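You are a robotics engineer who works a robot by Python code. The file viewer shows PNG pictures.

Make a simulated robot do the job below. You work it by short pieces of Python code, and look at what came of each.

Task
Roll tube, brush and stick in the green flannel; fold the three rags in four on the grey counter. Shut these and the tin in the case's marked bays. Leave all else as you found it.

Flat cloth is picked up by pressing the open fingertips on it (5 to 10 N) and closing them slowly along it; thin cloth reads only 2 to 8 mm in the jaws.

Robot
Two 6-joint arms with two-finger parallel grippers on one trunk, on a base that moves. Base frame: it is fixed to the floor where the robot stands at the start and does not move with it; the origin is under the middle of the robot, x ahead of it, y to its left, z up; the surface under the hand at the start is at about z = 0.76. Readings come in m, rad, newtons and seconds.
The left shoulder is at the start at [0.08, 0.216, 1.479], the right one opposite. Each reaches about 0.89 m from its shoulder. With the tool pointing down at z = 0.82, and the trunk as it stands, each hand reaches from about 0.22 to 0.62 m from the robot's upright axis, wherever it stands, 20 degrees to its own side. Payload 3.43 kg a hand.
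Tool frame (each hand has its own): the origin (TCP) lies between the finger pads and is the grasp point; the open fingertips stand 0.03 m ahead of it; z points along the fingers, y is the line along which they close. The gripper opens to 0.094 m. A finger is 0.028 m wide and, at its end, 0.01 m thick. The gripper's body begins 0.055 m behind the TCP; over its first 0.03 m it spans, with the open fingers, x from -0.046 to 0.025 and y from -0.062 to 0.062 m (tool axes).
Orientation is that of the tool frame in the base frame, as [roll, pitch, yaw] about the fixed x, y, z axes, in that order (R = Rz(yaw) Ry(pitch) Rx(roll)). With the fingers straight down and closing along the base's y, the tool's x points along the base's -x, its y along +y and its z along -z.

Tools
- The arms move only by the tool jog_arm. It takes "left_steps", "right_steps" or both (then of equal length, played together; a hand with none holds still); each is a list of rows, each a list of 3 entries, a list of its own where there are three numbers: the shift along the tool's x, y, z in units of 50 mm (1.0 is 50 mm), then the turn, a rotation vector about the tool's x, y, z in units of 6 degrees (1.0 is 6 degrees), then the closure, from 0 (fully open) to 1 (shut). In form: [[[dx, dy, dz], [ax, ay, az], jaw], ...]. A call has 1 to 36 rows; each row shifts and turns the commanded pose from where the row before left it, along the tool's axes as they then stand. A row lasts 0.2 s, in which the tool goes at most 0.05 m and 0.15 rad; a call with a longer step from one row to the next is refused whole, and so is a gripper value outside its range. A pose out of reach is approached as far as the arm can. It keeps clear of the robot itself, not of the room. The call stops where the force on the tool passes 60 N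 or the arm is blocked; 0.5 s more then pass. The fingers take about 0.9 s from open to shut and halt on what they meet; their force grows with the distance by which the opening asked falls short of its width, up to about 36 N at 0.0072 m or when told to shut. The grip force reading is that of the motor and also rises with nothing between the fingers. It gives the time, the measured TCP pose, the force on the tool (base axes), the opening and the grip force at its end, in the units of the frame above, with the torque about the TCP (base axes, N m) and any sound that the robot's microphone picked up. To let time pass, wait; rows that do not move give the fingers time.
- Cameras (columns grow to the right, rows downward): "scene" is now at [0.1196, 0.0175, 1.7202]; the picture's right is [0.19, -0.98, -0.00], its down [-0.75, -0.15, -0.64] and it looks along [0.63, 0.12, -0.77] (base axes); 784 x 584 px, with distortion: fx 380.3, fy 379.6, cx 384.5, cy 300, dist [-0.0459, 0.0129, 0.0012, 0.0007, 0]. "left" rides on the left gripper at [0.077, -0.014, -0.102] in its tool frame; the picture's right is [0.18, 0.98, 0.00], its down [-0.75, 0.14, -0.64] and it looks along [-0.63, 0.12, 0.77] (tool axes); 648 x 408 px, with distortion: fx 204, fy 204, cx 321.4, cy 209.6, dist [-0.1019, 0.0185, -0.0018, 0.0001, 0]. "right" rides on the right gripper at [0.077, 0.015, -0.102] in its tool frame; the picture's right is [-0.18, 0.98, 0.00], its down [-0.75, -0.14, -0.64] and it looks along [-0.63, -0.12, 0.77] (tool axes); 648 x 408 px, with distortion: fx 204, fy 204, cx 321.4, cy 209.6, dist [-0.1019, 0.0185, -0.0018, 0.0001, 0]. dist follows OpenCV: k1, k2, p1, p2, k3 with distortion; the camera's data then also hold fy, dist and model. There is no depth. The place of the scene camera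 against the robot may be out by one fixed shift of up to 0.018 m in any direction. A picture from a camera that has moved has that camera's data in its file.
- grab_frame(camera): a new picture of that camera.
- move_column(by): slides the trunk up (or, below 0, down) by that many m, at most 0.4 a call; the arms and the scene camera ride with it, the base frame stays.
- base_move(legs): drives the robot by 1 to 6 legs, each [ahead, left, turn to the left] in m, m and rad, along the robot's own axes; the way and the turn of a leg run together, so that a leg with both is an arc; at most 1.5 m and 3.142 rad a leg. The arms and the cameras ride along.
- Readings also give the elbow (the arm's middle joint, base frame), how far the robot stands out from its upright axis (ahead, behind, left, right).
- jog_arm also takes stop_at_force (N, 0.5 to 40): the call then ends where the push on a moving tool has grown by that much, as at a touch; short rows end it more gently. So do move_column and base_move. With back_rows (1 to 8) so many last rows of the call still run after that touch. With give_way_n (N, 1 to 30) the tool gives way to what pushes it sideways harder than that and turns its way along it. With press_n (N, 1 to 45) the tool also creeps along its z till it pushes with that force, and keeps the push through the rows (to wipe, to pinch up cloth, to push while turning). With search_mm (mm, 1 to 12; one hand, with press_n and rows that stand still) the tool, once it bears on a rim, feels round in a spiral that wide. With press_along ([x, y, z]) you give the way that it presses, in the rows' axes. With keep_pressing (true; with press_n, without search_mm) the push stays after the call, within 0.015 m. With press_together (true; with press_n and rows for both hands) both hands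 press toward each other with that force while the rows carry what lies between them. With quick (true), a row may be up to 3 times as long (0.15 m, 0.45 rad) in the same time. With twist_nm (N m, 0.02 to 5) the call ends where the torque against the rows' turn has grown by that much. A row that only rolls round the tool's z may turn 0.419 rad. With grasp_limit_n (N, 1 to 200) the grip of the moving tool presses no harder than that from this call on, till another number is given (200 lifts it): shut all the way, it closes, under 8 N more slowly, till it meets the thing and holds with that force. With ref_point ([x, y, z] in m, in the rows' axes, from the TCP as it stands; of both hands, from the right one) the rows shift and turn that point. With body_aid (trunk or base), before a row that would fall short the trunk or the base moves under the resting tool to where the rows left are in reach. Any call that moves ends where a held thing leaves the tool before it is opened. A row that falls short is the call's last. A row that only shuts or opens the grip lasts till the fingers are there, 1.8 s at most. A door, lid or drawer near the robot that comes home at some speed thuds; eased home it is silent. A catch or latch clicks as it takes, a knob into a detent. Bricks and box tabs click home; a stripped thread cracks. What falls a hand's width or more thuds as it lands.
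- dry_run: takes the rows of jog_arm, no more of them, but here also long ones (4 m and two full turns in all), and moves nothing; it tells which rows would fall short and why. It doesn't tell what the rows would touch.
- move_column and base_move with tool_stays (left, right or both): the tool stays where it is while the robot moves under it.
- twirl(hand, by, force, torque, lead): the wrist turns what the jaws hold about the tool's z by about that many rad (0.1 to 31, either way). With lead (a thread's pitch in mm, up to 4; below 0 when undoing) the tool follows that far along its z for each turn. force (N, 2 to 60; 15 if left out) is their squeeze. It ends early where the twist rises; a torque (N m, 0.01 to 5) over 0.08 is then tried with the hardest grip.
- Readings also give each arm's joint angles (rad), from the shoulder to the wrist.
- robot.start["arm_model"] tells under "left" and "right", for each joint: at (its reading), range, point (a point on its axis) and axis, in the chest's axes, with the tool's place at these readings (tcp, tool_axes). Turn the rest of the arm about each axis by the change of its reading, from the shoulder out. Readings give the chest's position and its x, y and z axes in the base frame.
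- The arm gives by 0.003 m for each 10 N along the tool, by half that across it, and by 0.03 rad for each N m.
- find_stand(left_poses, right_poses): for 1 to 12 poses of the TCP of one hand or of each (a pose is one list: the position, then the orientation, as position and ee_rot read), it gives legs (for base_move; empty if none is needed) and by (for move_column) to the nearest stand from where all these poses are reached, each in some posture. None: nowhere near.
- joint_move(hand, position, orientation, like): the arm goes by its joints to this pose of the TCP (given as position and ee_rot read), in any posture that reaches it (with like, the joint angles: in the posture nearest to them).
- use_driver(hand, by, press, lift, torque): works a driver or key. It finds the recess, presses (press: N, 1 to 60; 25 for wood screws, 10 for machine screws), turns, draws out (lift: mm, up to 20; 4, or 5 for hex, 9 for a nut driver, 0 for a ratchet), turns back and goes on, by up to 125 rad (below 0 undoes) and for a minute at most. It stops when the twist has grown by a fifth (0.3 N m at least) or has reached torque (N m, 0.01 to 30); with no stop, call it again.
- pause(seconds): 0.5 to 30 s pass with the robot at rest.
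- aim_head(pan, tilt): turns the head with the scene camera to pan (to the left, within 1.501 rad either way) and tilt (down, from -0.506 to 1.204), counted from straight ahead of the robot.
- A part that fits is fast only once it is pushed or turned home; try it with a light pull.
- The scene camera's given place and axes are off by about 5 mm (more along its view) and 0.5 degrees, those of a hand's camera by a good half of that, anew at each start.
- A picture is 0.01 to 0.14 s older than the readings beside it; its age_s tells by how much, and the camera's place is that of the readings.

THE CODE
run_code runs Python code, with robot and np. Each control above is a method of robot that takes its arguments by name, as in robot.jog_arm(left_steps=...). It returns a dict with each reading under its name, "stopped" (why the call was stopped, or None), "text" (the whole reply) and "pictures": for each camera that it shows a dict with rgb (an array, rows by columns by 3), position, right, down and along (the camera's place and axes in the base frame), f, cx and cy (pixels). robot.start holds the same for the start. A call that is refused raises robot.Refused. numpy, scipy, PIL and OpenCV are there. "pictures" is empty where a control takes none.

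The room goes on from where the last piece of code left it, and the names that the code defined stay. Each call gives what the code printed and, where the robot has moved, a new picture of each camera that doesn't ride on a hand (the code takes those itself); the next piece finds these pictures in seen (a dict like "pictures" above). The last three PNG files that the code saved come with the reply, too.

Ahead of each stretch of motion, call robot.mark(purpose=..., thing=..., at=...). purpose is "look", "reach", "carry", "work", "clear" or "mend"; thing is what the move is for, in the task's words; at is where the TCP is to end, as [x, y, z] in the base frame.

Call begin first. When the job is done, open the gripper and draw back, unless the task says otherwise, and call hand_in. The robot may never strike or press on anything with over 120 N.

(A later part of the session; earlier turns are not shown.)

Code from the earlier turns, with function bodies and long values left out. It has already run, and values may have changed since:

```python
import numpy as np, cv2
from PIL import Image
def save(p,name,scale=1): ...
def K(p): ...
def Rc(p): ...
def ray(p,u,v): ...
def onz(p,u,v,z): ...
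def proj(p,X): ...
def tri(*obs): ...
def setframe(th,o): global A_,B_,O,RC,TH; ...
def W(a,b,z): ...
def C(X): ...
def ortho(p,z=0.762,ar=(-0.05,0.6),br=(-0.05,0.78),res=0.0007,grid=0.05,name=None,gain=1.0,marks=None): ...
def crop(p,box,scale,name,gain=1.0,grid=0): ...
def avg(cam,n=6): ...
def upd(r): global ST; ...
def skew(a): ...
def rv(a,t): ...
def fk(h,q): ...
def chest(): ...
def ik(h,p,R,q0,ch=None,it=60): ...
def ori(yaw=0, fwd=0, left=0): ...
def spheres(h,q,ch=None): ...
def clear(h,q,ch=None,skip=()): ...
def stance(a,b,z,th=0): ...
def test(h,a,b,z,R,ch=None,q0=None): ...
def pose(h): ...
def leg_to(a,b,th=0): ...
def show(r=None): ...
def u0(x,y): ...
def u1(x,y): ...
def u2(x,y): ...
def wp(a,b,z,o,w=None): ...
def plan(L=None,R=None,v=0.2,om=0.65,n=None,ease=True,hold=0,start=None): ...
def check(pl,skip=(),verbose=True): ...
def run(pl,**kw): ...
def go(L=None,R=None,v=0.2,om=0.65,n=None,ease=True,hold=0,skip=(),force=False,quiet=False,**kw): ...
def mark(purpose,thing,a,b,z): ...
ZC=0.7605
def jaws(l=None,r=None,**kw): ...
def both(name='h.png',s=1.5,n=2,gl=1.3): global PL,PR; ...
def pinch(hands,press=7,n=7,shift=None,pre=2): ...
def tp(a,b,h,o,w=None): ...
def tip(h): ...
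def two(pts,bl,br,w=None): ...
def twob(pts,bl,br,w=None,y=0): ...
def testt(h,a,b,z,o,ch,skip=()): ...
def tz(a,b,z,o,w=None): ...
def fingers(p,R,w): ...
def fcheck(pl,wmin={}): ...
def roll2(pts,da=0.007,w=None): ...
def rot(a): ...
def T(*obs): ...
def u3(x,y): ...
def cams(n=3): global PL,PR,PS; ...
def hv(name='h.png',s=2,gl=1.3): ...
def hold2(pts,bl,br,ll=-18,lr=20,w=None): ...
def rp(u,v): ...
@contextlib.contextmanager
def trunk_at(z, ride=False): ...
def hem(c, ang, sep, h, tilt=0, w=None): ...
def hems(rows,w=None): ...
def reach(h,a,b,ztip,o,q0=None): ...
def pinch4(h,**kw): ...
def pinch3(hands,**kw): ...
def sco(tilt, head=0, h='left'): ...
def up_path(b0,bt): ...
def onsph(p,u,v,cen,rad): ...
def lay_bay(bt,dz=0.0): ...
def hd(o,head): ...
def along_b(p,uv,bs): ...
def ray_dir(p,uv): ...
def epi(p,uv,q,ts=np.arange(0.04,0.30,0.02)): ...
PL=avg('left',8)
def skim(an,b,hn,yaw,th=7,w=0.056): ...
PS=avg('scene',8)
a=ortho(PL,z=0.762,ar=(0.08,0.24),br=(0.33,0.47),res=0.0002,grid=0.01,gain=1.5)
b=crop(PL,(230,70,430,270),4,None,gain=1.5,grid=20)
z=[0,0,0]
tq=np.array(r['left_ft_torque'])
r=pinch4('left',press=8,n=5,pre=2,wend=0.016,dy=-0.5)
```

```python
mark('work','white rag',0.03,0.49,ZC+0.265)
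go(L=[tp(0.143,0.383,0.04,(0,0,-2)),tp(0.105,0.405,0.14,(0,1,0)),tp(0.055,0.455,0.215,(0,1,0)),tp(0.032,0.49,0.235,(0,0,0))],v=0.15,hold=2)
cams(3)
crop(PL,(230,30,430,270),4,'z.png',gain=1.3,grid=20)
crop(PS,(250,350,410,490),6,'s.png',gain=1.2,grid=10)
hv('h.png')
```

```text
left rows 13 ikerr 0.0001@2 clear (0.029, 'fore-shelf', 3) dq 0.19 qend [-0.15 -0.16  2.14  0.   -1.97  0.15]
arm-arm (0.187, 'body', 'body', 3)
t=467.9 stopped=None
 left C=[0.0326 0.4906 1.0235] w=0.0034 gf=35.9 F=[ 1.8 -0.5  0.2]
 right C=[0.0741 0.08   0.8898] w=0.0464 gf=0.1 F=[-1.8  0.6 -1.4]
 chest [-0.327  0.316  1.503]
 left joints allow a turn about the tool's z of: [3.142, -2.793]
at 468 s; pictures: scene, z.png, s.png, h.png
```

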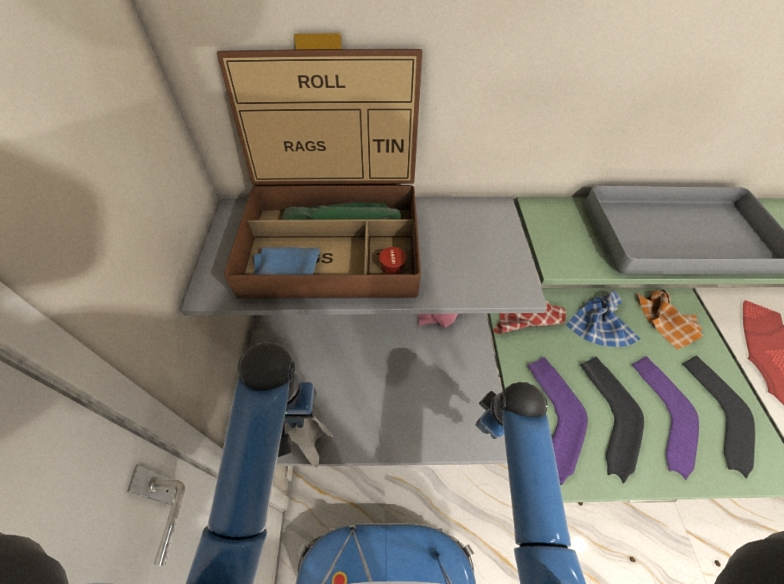

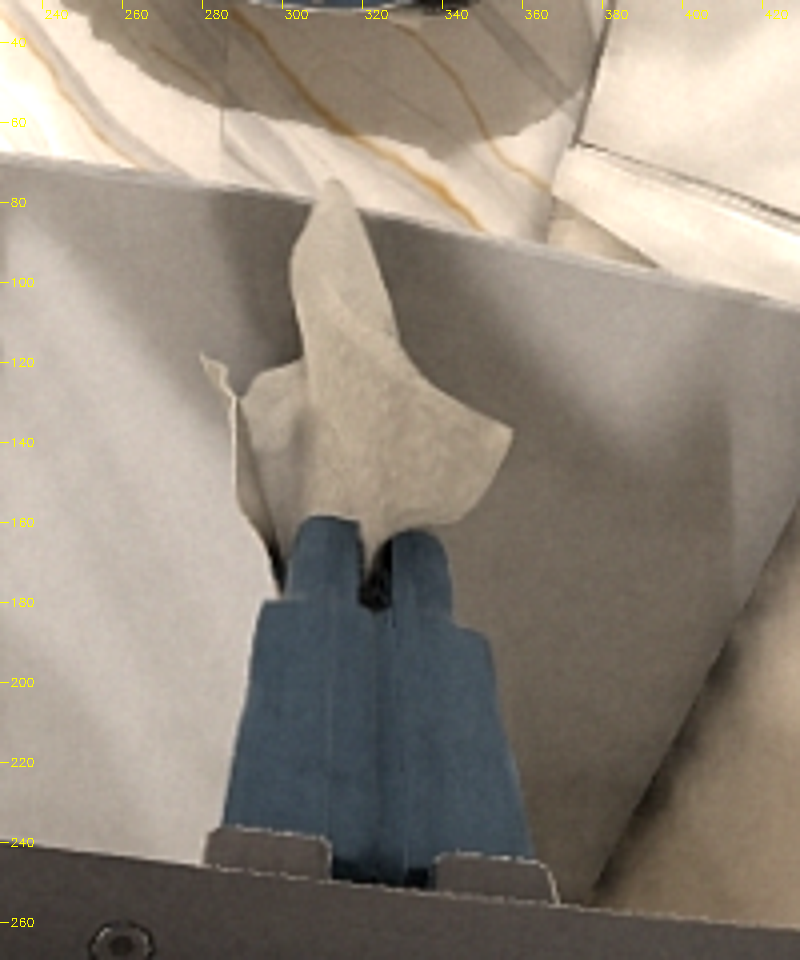

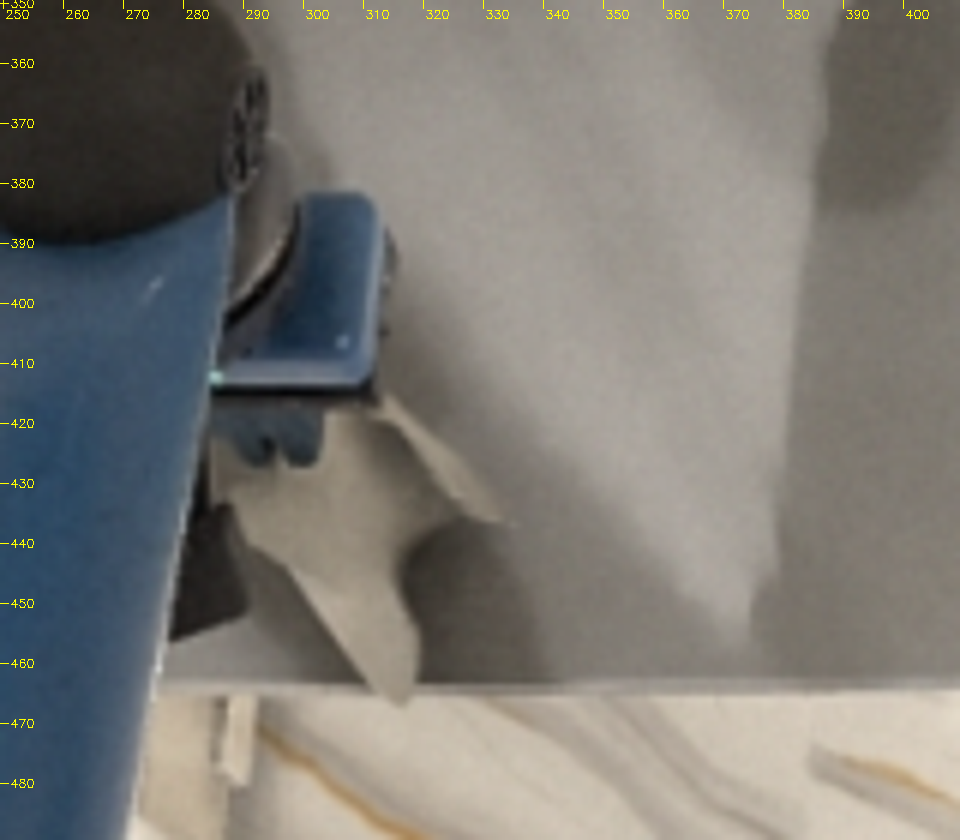

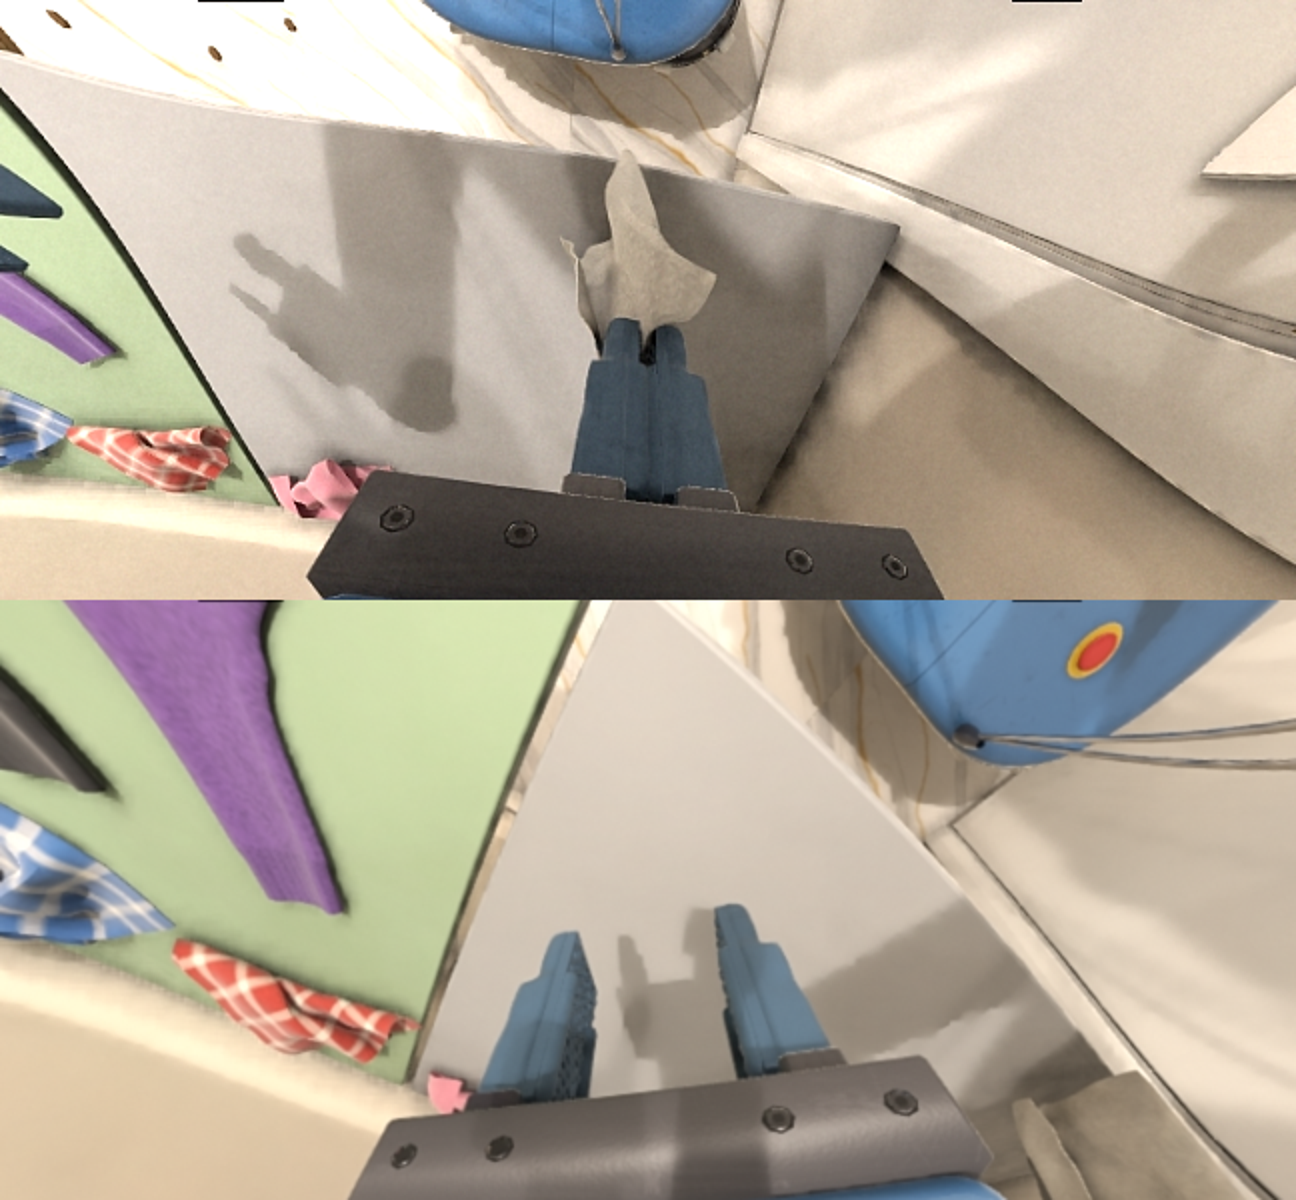

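```python
mark('work','white rag',0.018,0.27,ZC+0.085)
go(L=[tp(0.085,0.515,0.236,(0,3,0)),tp(0.108,0.515,0.214,(0,4,0)),tp(0.085,0.49,0.185,(0,2,0)),tp(0.042,0.43,0.135,(0,0,0)),tp(0.02,0.35,0.082,(0,0,0)),tp(0.018,0.275,0.055,(0,0,0))],v=0.13,hold=1)
cams(4); PS=avg('scene',6)
a=ortho(PL,z=0.763,ar=(-0.06,0.16),br=(0.22,0.54),res=0.0004,grid=0.02,gain=1.4)
b=ortho(PS,z=0.763,ar=(-0.06,0.16),br=(0.22,0.54),res=0.0004,grid=0.02,gain=1.2)
Image.fromarray(np.hstack([a,b])).save('o.png')
hv('h.png')
```

```text
left rows 18 ikerr 0.0000@15 clear (0.051, 'body-shelf', 4) dq 0.09 qend [-0.77  0.08  1.31 -0.   -1.39  0.77]
arm-arm (0.058, 'body', 'body', 17)
t=472.4 stopped=None
 left C=[0.0181 0.2758 0.8449] w=0.0035 gf=36.5 F=[-1.1  3.3  0.5]
 right C=[0.0741 0.0801 0.8899] w=0.0464 gf=0.0 F=[-1.1  0.5 -2.6]
 chest [-0.328  0.317  1.503]
 left joints allow a turn about the tool's z of: [3.665, -2.094]
at 472 s; pictures: scene, o.png, h.png
```

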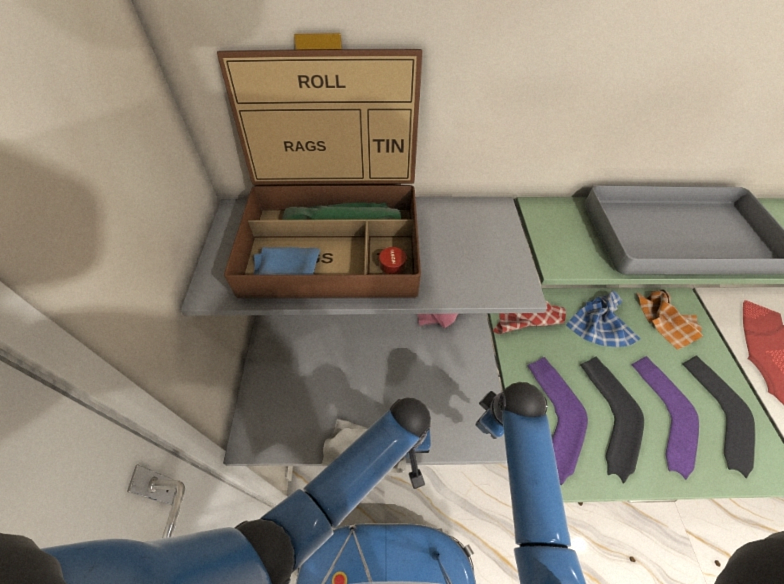

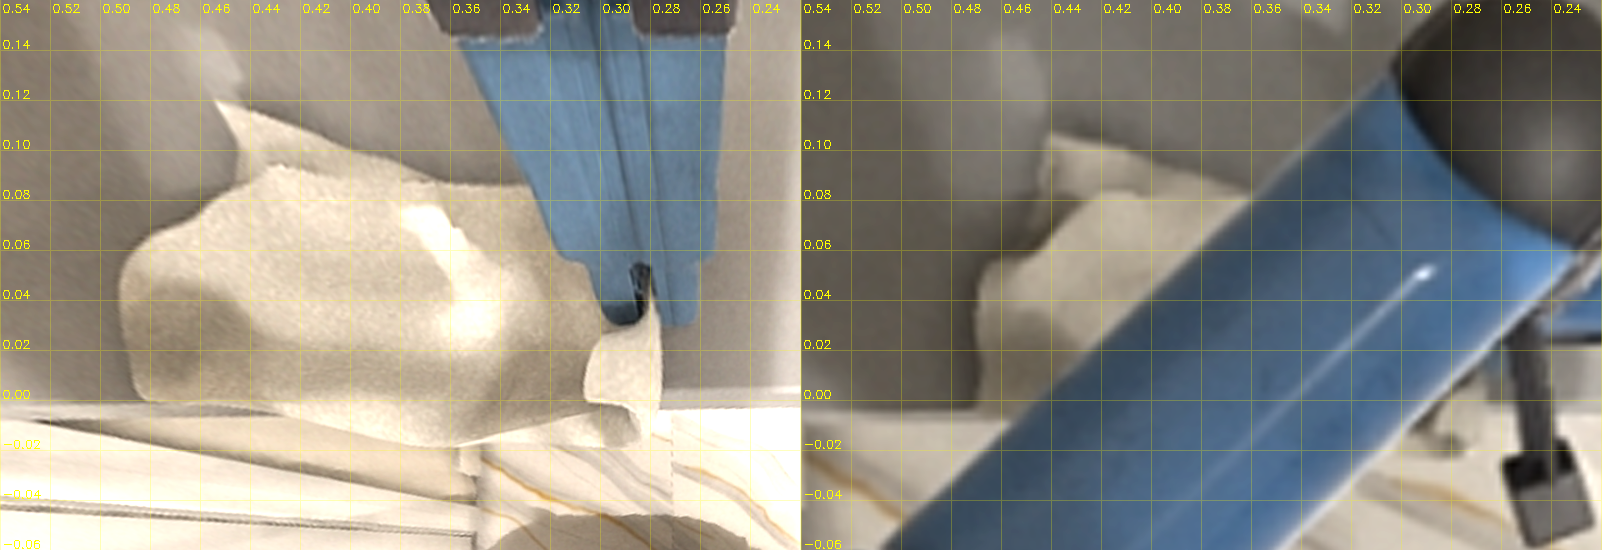

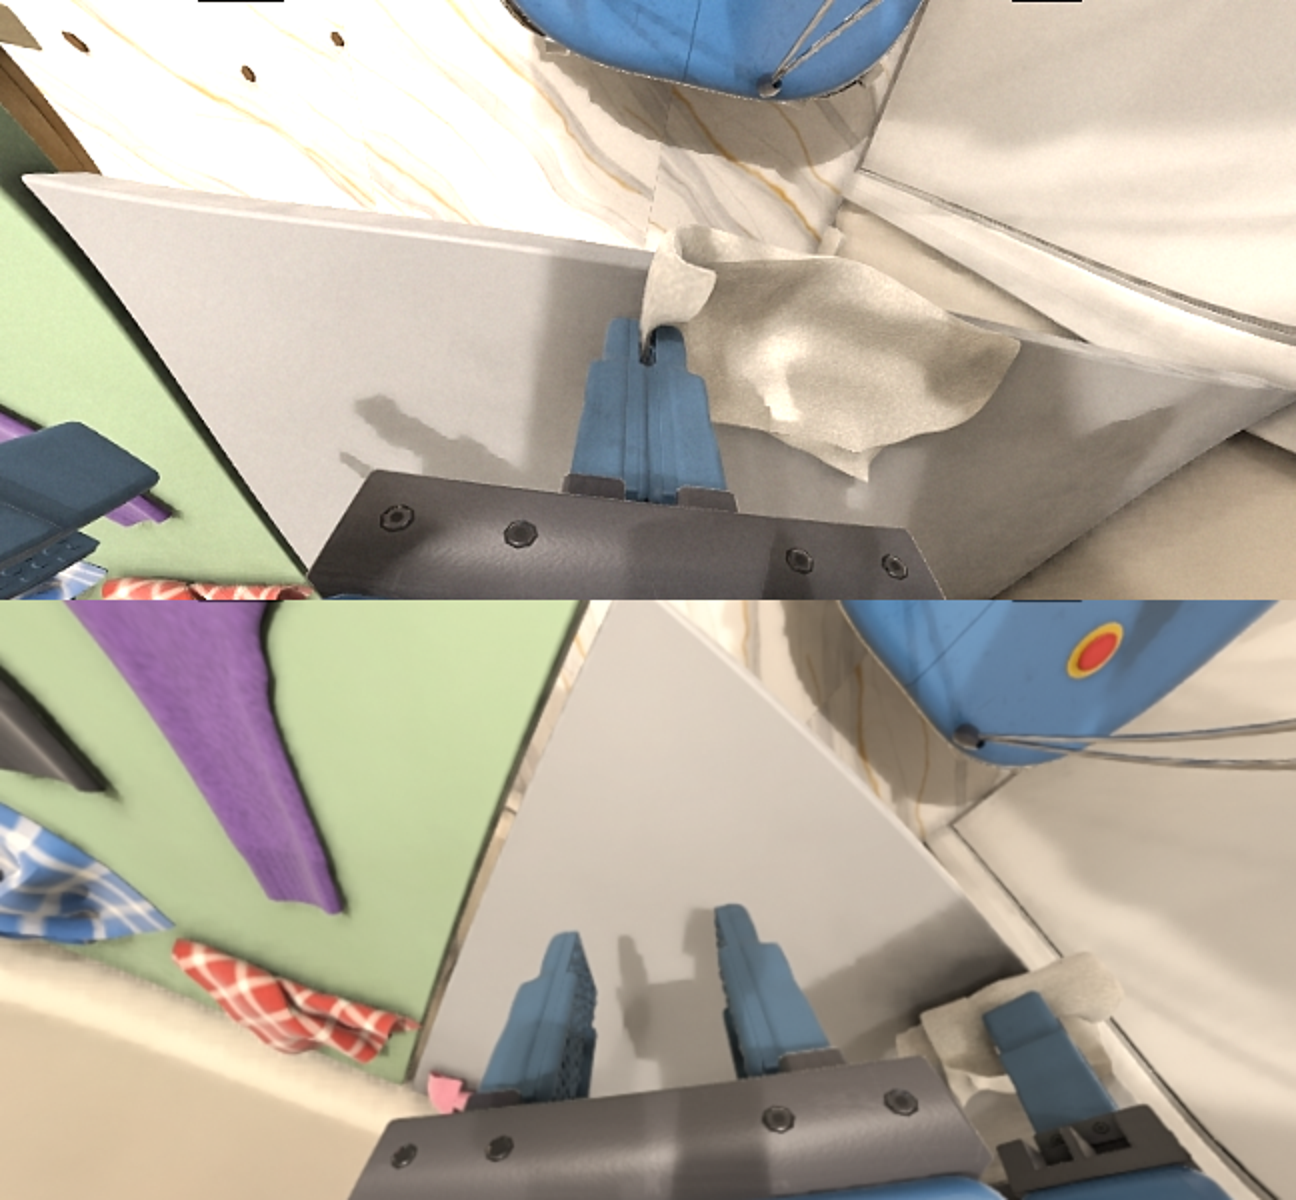

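```python
mark('work','white rag',0.03,0.436,ZC+0.057)
go(L=[tp(0.02,0.32,0.076,(-2,0,-4)),tp(0.025,0.378,0.066,(-5,0,-14)),tp(0.03,0.425,0.03,(-7,0,-22))],v=0.09,hold=1)
cams(4); PS=avg('scene',6)
a=ortho(PL,z=0.765,ar=(-0.06,0.16),br=(0.26,0.54),res=0.0004,grid=0.02,gain=1.4)
b=ortho(PS,z=0.765,ar=(-0.06,0.16),br=(0.26,0.54),res=0.0004,grid=0.02,gain=1.2)
Image.fromarray(np.hstack([a,b])).save('o.png')
crop(PL,(200,60,440,270),4,'z.png',gain=1.3,grid=20)
```

```text
left rows 12 ikerr 0.0000@6 clear (0.089, 'fore-handle', 11) dq 0.12 qend [-0.07 -0.14  1.4   0.4  -1.26 -0.18]
arm-arm (0.059, 'body', 'body', 0)
t=474.9 stopped=None
 left C=[0.0295 0.436  0.8187] w=0.0035 gf=36.1 F=[ 0.7 -0.1  3.2]
 right C=[0.0745 0.0798 0.8902] w=0.0464 gf=0.1 F=[-1.7  0.4 -3.9]
 chest [-0.327  0.316  1.503]
 left joints allow a turn about the tool's z of: [2.793, -3.142]
at 475 s; pictures: scene, o.png, z.png
```

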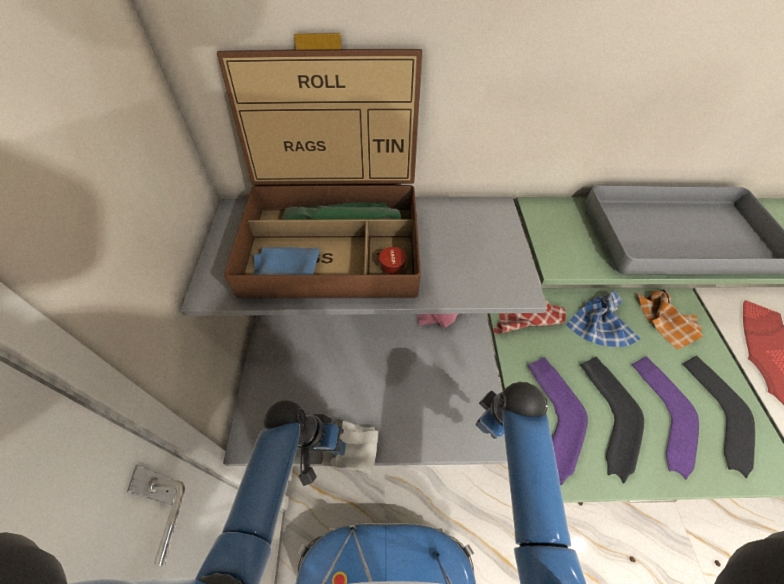

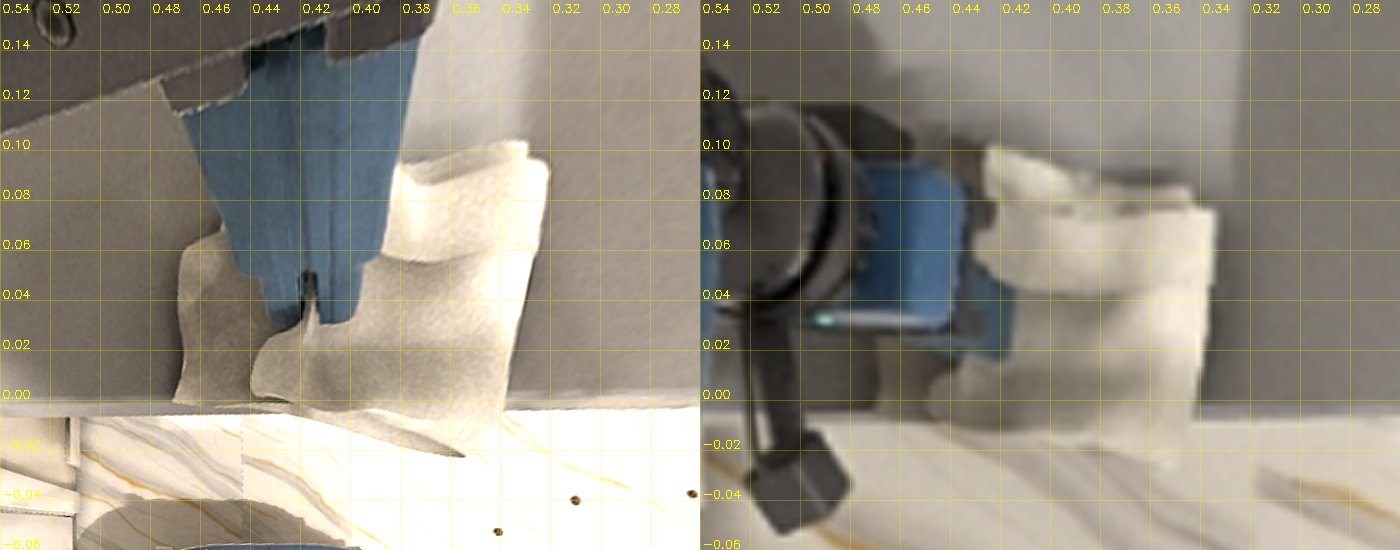

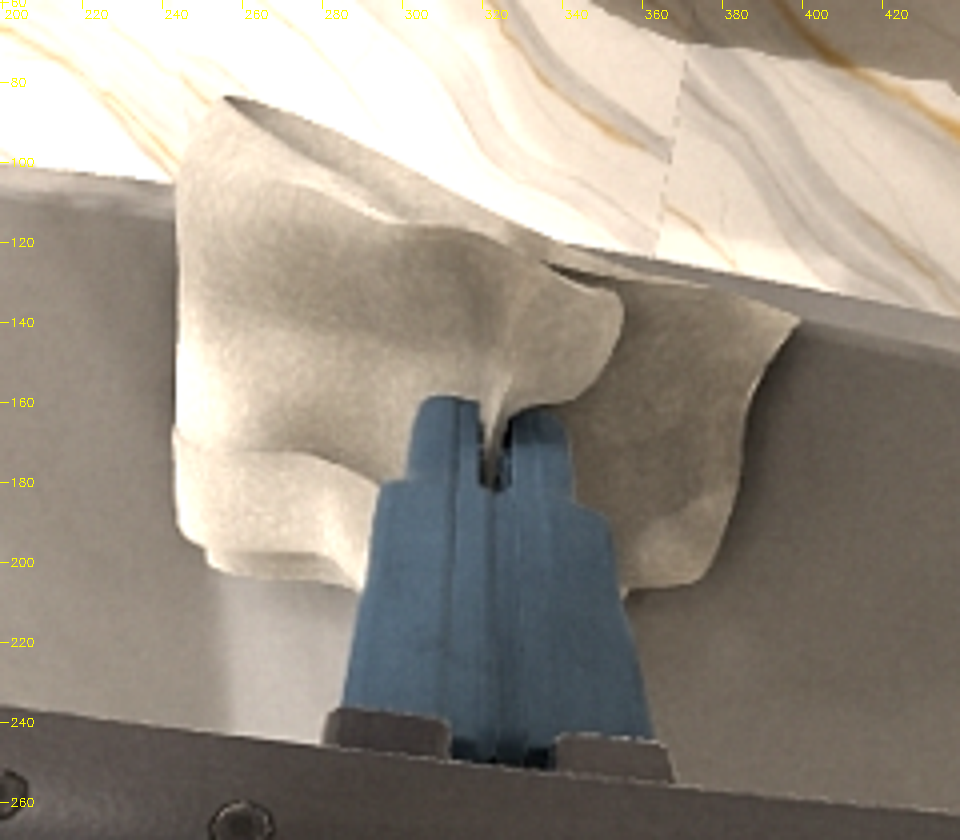

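```python
go(L=[tp(0.024,0.438,0.027,(-7,0,-24))],v=0.06,quiet=True)
mark('clear','white rag',-0.04,0.42,ZC+0.10)
go(L=[tp(0.025,0.453,0.022,(-7,0,-24),0.036)],n=3,ease=False,quiet=True)
go(L=[tp(0.025,0.47,0.055,(-10,2,-20),0.055),tp(-0.005,0.45,0.08,(-48,14,-6),0.07),tp(-0.035,0.42,0.072,(-84,30,0),0.075)],v=0.12,om=0.7,hold=1)
cams(4); PS=avg('scene',6)
a=ortho(PL,z=0.765,ar=(-0.06,0.16),br=(0.26,0.54),res=0.0004,grid=0.02,gain=1.4)
b=ortho(PS,z=0.765,ar=(-0.06,0.16),br=(0.26,0.54),res=0.0004,grid=0.02,gain=1.2)
Image.fromarray(np.hstack([a,b])).save('o.png')
crop(PL,(220,80,440,270),4,'z.png',gain=1.3,grid=20)
```

```text
left rows 15 ikerr 0.0000@12 clear (0.014, 'upper-lwall', 14) dq 0.11 qend [-0.87 -0.51  1.77 -0.48 -0.96 -0.38]
arm-arm (0.241, 'body', 'body', 14)
t=479.9 stopped=None
 left C=[-0.05    0.4197  0.8588] w=0.0744 gf=0.0 F=[1.1 0.6 2.6]
 right C=[0.0742 0.0799 0.8902] w=0.0464 gf=0.1 F=[-1.7  0.4 -3.8]
 chest [-0.328  0.317  1.503]
 left joints allow a turn about the tool's z of: [2.618, -3.316]
at 480 s; pictures: scene, o.png, z.png
```

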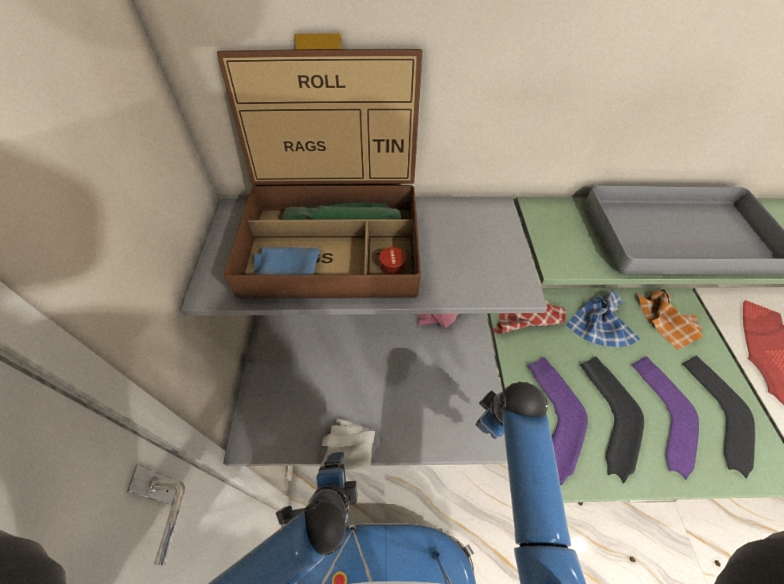

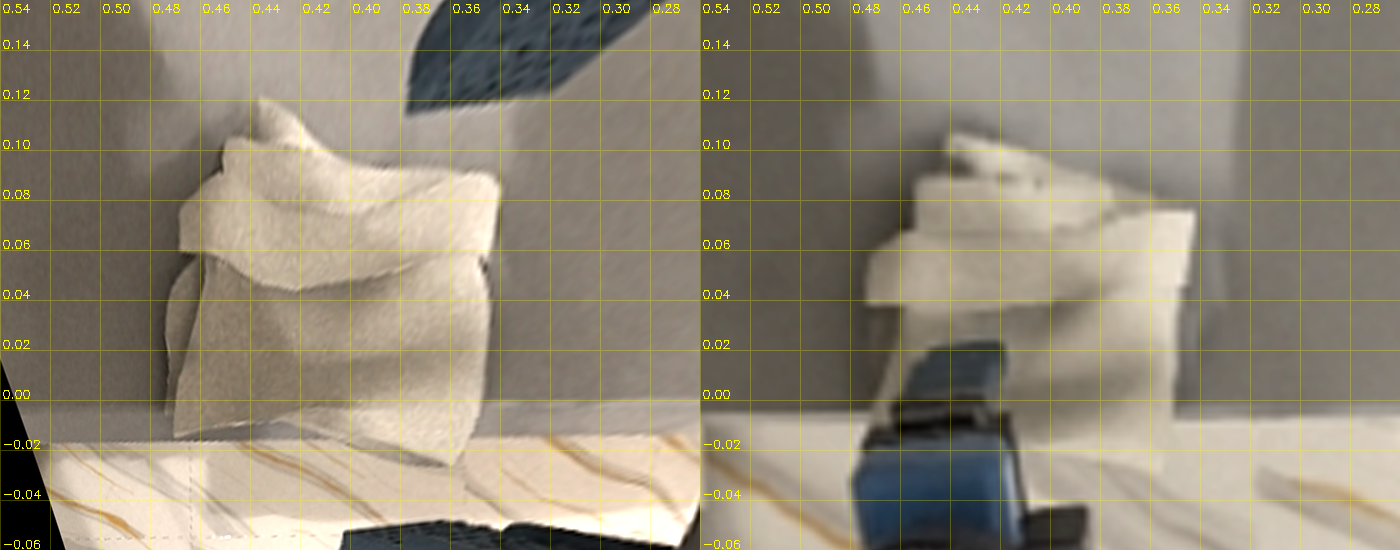

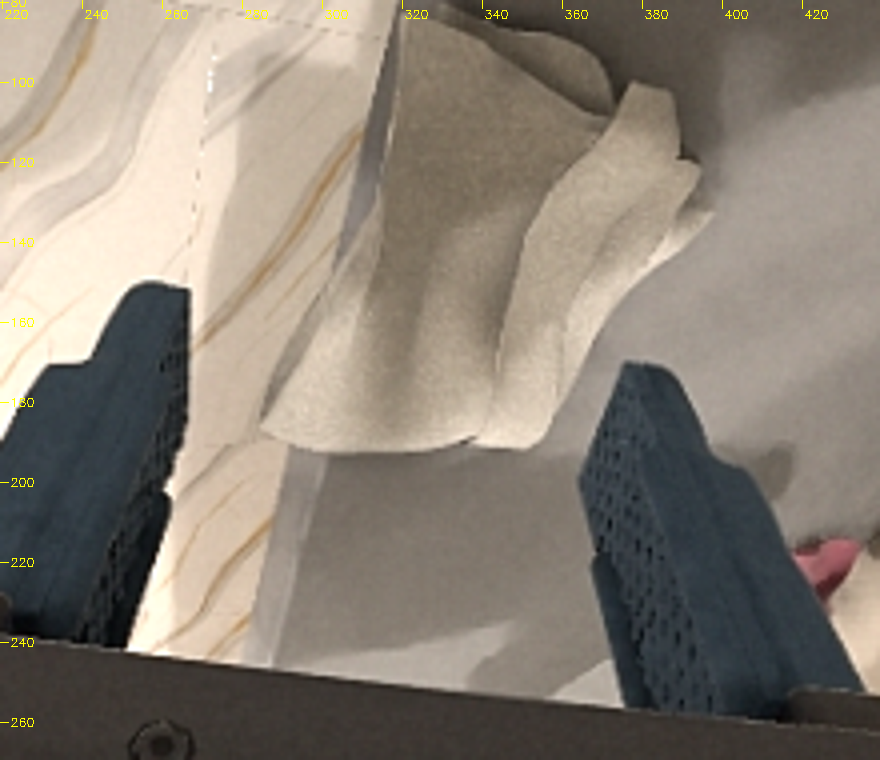

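```python
def upper(a,b,h,th,w,head=2):
    t=np.radians(th)
    return tp(a-w/2*np.cos(t),b,h-w/2*np.sin(t),sco(th,head),w)
b0=0.405
Lp=[tp(-0.027,b0+0.006,0.036,sco(32,4),0.064),tp(-0.013,b0+0.001,0.012,sco(37,3),0.062),upper(0.024,b0,0.012,42,0.06),upper(0.026,b0,0.003,43,0.06)]
Ld_=[upper(0.004,b0,0.003,43,0.06)]
Lc=[upper(0.002,b0,0.005,44,0.04),upper(0.0,b0,0.008,45,0.016)]
pl=plan(Lp+Ld_+Lc,None,0.08,0.6,None,True,0); check(pl,('counter',))
for p in Lp+Ld_+Lc: print((C(p[0]+0.03*p[1][:,2])-[0,0,ZC]).round(3))
```

```text
left rows 11 ikerr 0.0001@11 clear (0.014, 'upper-lwall', 0) dq 0.14 qend [-1.05 -0.32  1.25 -1.04 -0.81  0.22]
arm-arm (0.23, 'body', 'body', 4)
[-0.027  0.411  0.036]
[-0.013  0.406  0.012]
[ 0.002  0.405 -0.008]
[ 0.004  0.405 -0.017]
[-0.018  0.405 -0.017]
[-0.012  0.405 -0.009]
[-0.006  0.405  0.002]
at 480 s; pictures: none, as the robot has not moved
```

```python
mark('reach','white rag',-0.038,b0,ZC+0.005)
go(L=Lp,v=0.09)
go(L=Ld_,v=0.05)
cams(4); PS=avg('scene',4)
crop(PL,(220,60,480,270),4,'z.png',gain=1.4,grid=20)
ortho(PS,z=0.765,ar=(-0.08,0.14),br=(0.26,0.54),res=0.0004,grid=0.02,gain=1.2,name='o.png')
```

```text
left rows 7 ikerr 0.0000@5 clear (0.014, 'upper-lwall', 0) dq 0.14 qend [-0.97 -0.27  1.16 -1.04 -0.72  0.19]
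arm-arm (0.23, 'body', 'body', 4)
t=481.7 stopped=None
 left C=[-0.0168  0.4042  0.7645] w=0.0601 gf=0.5 F=[-0.1  0.7  3.4]
 right C=[0.0743 0.0798 0.8902] w=0.0464 gf=0.1 F=[-1.7  0.4 -3.8]
 chest [-0.328  0.317  1.503]
 left joints allow a turn about the tool's z of: [3.142, -2.793]
left rows 4 ikerr 0.0001@4 clear (0.06, 'upper-lwall', 4) dq 0.04 qend [-1.09 -0.3   1.17 -1.03 -0.8   0.27]
arm-arm (0.238, 'body', 'body', 0)
t=483.0 stopped=None
 left C=[-0.0378  0.4043  0.7657] w=0.0600 gf=0.0 F=[ 0.4 -0.2  1.9]
 right C=[0.0743 0.0798 0.8902] w=0.0464 gf=0.0 F=[-1.7  0.4 -3.8]
 chest [-0.328  0.316  1.503]
 left joints allow a turn about the tool's z of: [3.142, -2.618]
at 483 s; pictures: scene, z.png, o.png
```

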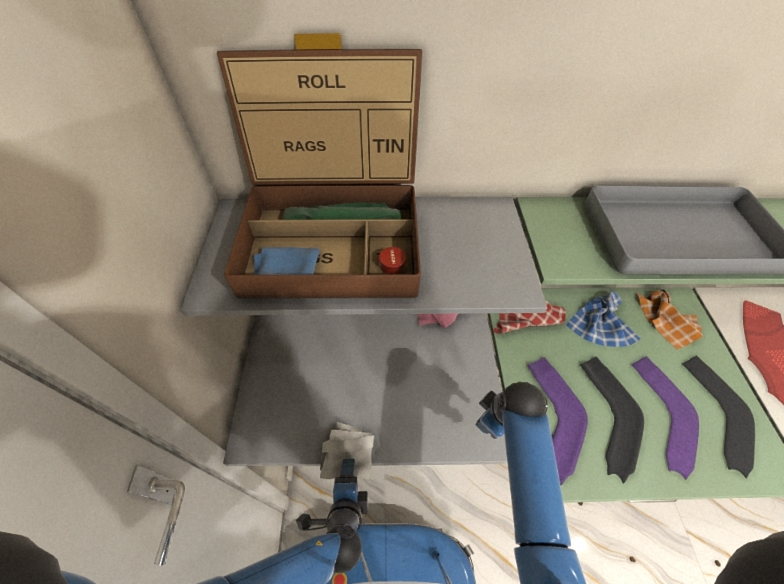

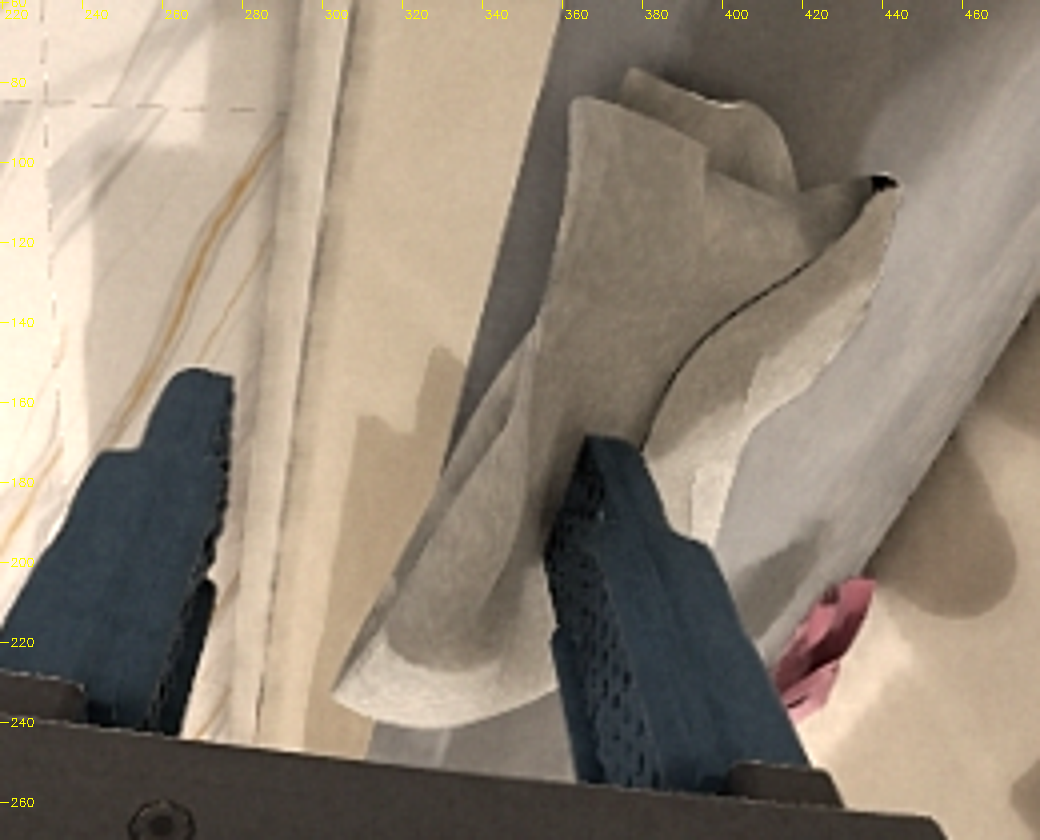

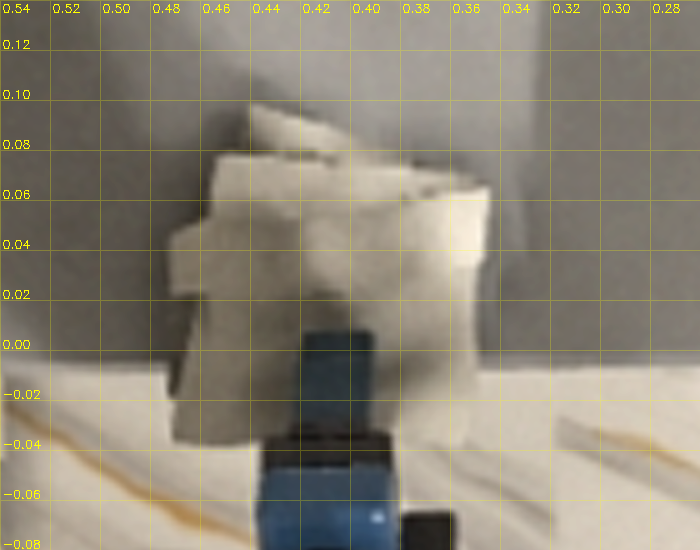

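```python
mark('work','white rag',-0.027,b0,ZC+0.025)
go(L=[upper(0.003,b0,0.006,44,0.04),upper(0.001,b0,0.011,45,0.016)],n=5,ease=False,quiet=True)
jaws(l=0.0); show()
cams(3)
crop(PL,(220,60,480,270),4,'z.png',gain=1.4,grid=20)
print(tip('left'))
```

```text
t=485.7 stopped=None
 left C=[-0.0262  0.4045  0.7867] w=0.0055 gf=35.9 F=[-1.3  0.7  2.3]
 right C=[0.0742 0.0797 0.8902] w=0.0464 gf=0.0 F=[-1.7  0.4 -3.9]
 chest [-0.328  0.316  1.503]
 left joints allow a turn about the tool's z of: [3.142, -2.793]
[-0.005   0.4052  0.0049]
at 486 s; pictures: scene, z.png
```

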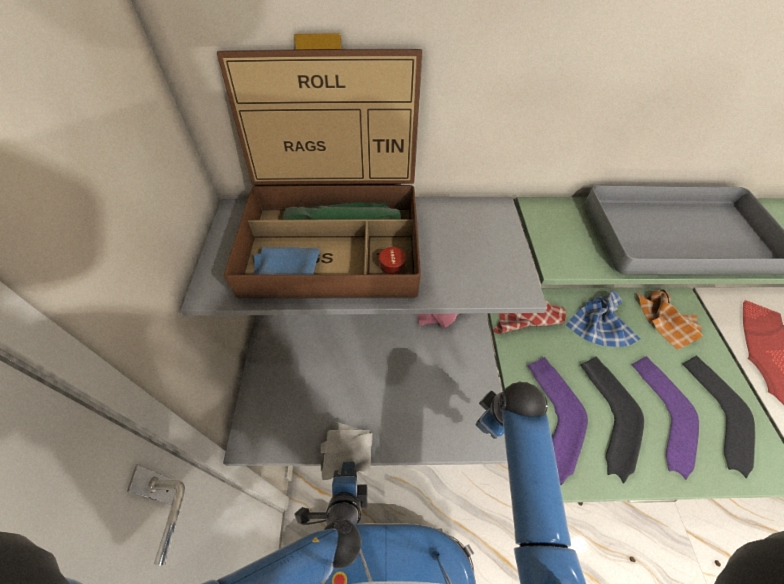

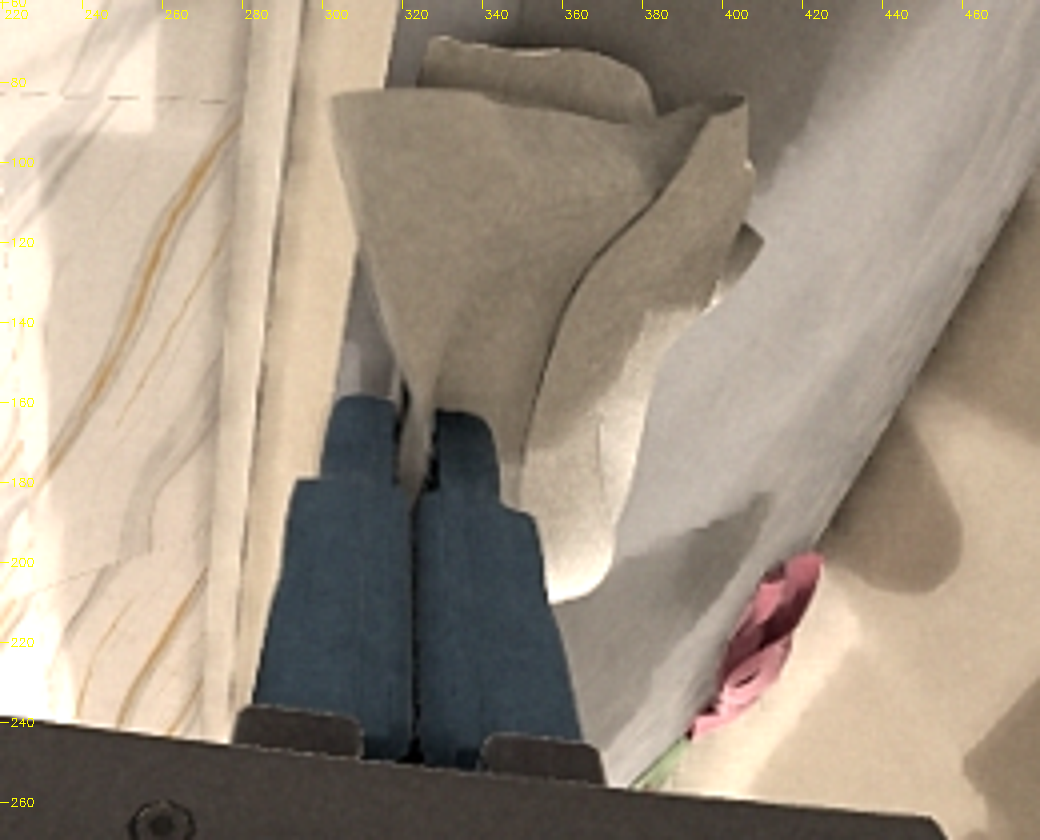

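```python
bt=0.43
U=up_path(b0,bt); U[-1]=tz(0.295,bt-0.012,1.305,sco(45))
mark('carry','white rag',0.27,0.418,1.326)
check(plan(U,None,0.2,0.6,None,True,0),('counter',))
go(L=U[:2],v=0.15)
cams(3)
crop(PL,(200,40,460,270),4,'z.png',gain=1.4,grid=20)
crop(PS,(290,390,410,490),8,'s.png',gain=1.2)
```

```text
left rows 20 ikerr 0.0000@1 clear (0.047, 'upper-lwall', 1) dq 0.36 qend [-0.3   0.52  2.13 -0.22 -1.88 -1.43]
arm-arm (0.191, 'body', 'body', 5)
left rows 7 ikerr 0.0001@2 clear (0.047, 'upper-lwall', 2) dq 0.28 qend [-0.61 -0.29  1.86 -0.3  -1.17 -0.9 ]
arm-arm (0.192, 'body', 'body', 7)
t=488.0 stopped=None
 left C=[0.0516 0.3894 0.9269] w=0.0022 gf=36.5 F=[-0.9  1.9 -0.6]
 right C=[0.0744 0.0798 0.8902] w=0.0464 gf=0.0 F=[-1.6  0.5 -3.9]
 chest [-0.327  0.316  1.503]
 left joints allow a turn about the tool's z of: [2.094, -3.84]
at 488 s; pictures: scene, z.png, s.png
```

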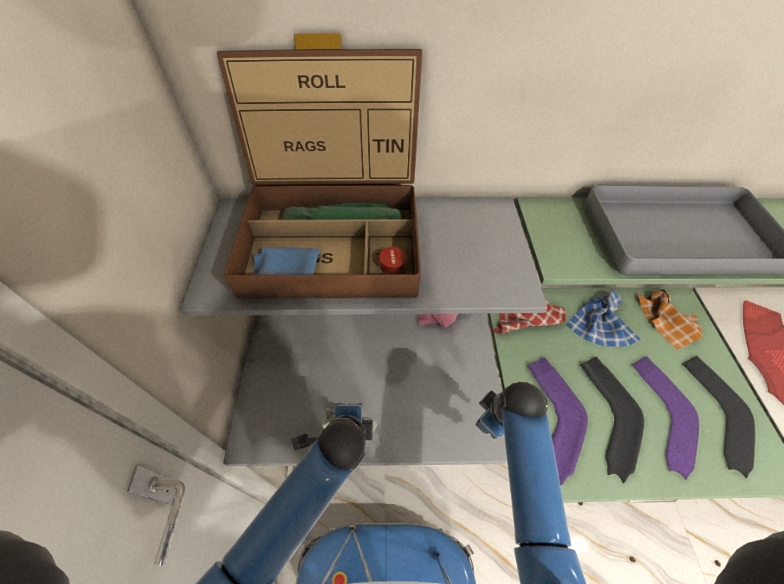

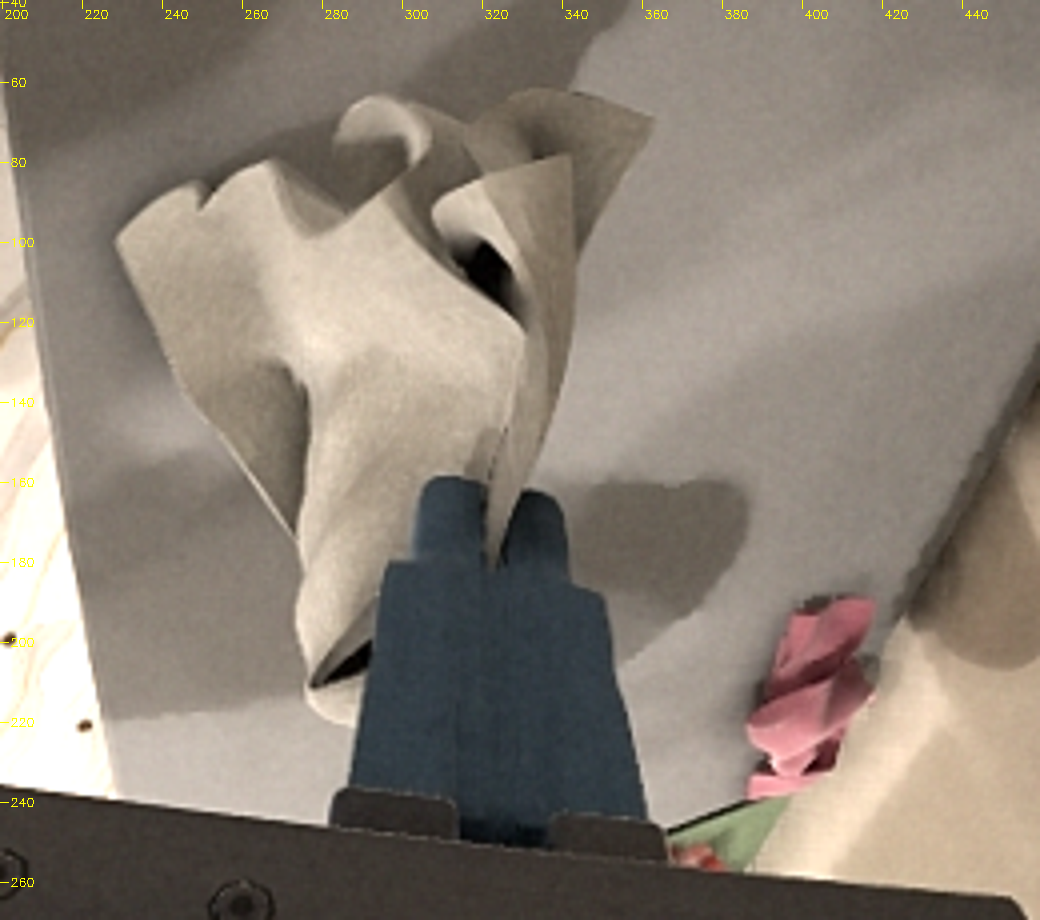

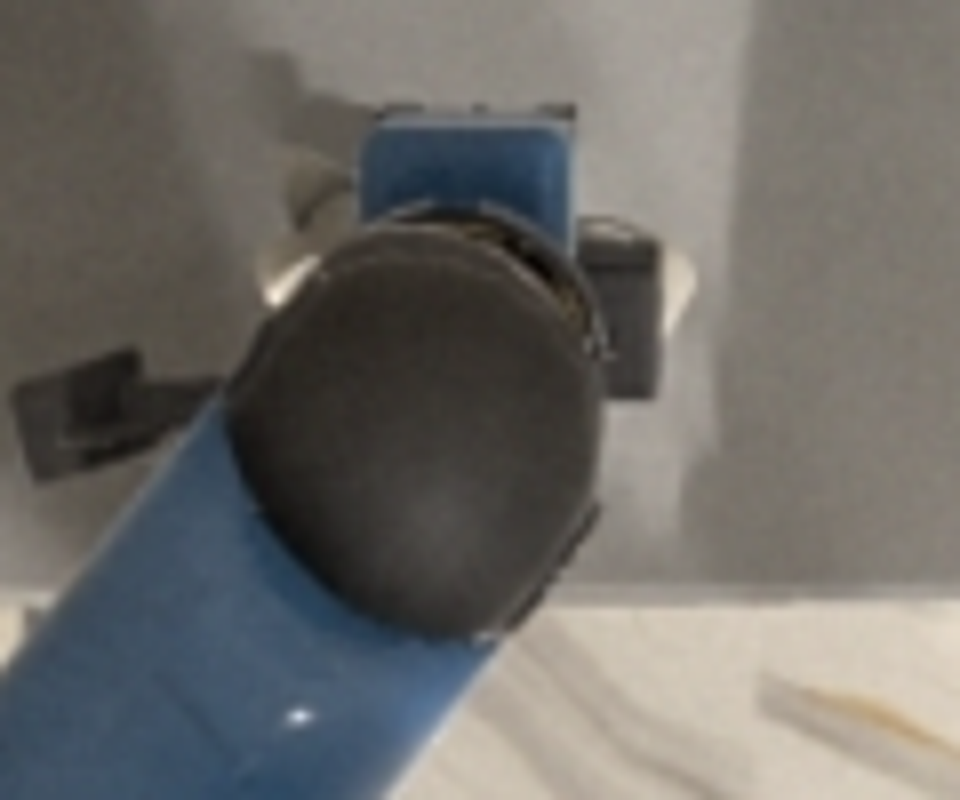

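```python
PR=avg('right',3)
Image.fromarray(PR['rgb']).resize((1296,816),Image.BICUBIC).save('r.png')
print(tip('left'))
for nm,uv in dict(bl=(228,100),b2=(248,85),b3=(266,80),b4=(293,64),t1=(343,78),t2=(362,69),fold=(277,210)).items():
    o,d=ray(PL,*uv); oc=C(o); dc=C(o+d)-oc
    print(nm,[ (oc+(bb-oc[1])/dc[1]*dc-[0,0,ZC]).round(3) for bb in ((0.42,0.44,0.455) if nm!='fold' else (0.34,0.35))])
```

```text
[0.0657 0.3894 0.1399]
bl [array([0.015, 0.42 , 0.061]), array([0.005, 0.44 , 0.142]), array([-0.003,  0.455,  0.202])]
b2 [array([ 0.045,  0.42 , -0.006]), array([0.022, 0.44 , 0.104]), array([0.005, 0.455, 0.186])]
b3 [array([ 0.076,  0.42 , -0.048]), array([0.04, 0.44, 0.08]), array([0.013, 0.455, 0.175])]
b4 [array([ 0.224,  0.42 , -0.326]), array([ 0.124,  0.44 , -0.079]), array([0.05 , 0.455, 0.106])]
t1 [array([ 0.287,  0.42 , -0.184]), array([0.16 , 0.44 , 0.002]), array([0.065, 0.455, 0.141])]
t2 [array([ 0.716,  0.42 , -0.67 ]), array([ 0.405,  0.44 , -0.276]), array([0.173, 0.455, 0.02 ])]
fold [array([0.043, 0.34 , 0.114]), array([0.039, 0.35 , 0.125])]
at 489 s; pictures: r.png
```

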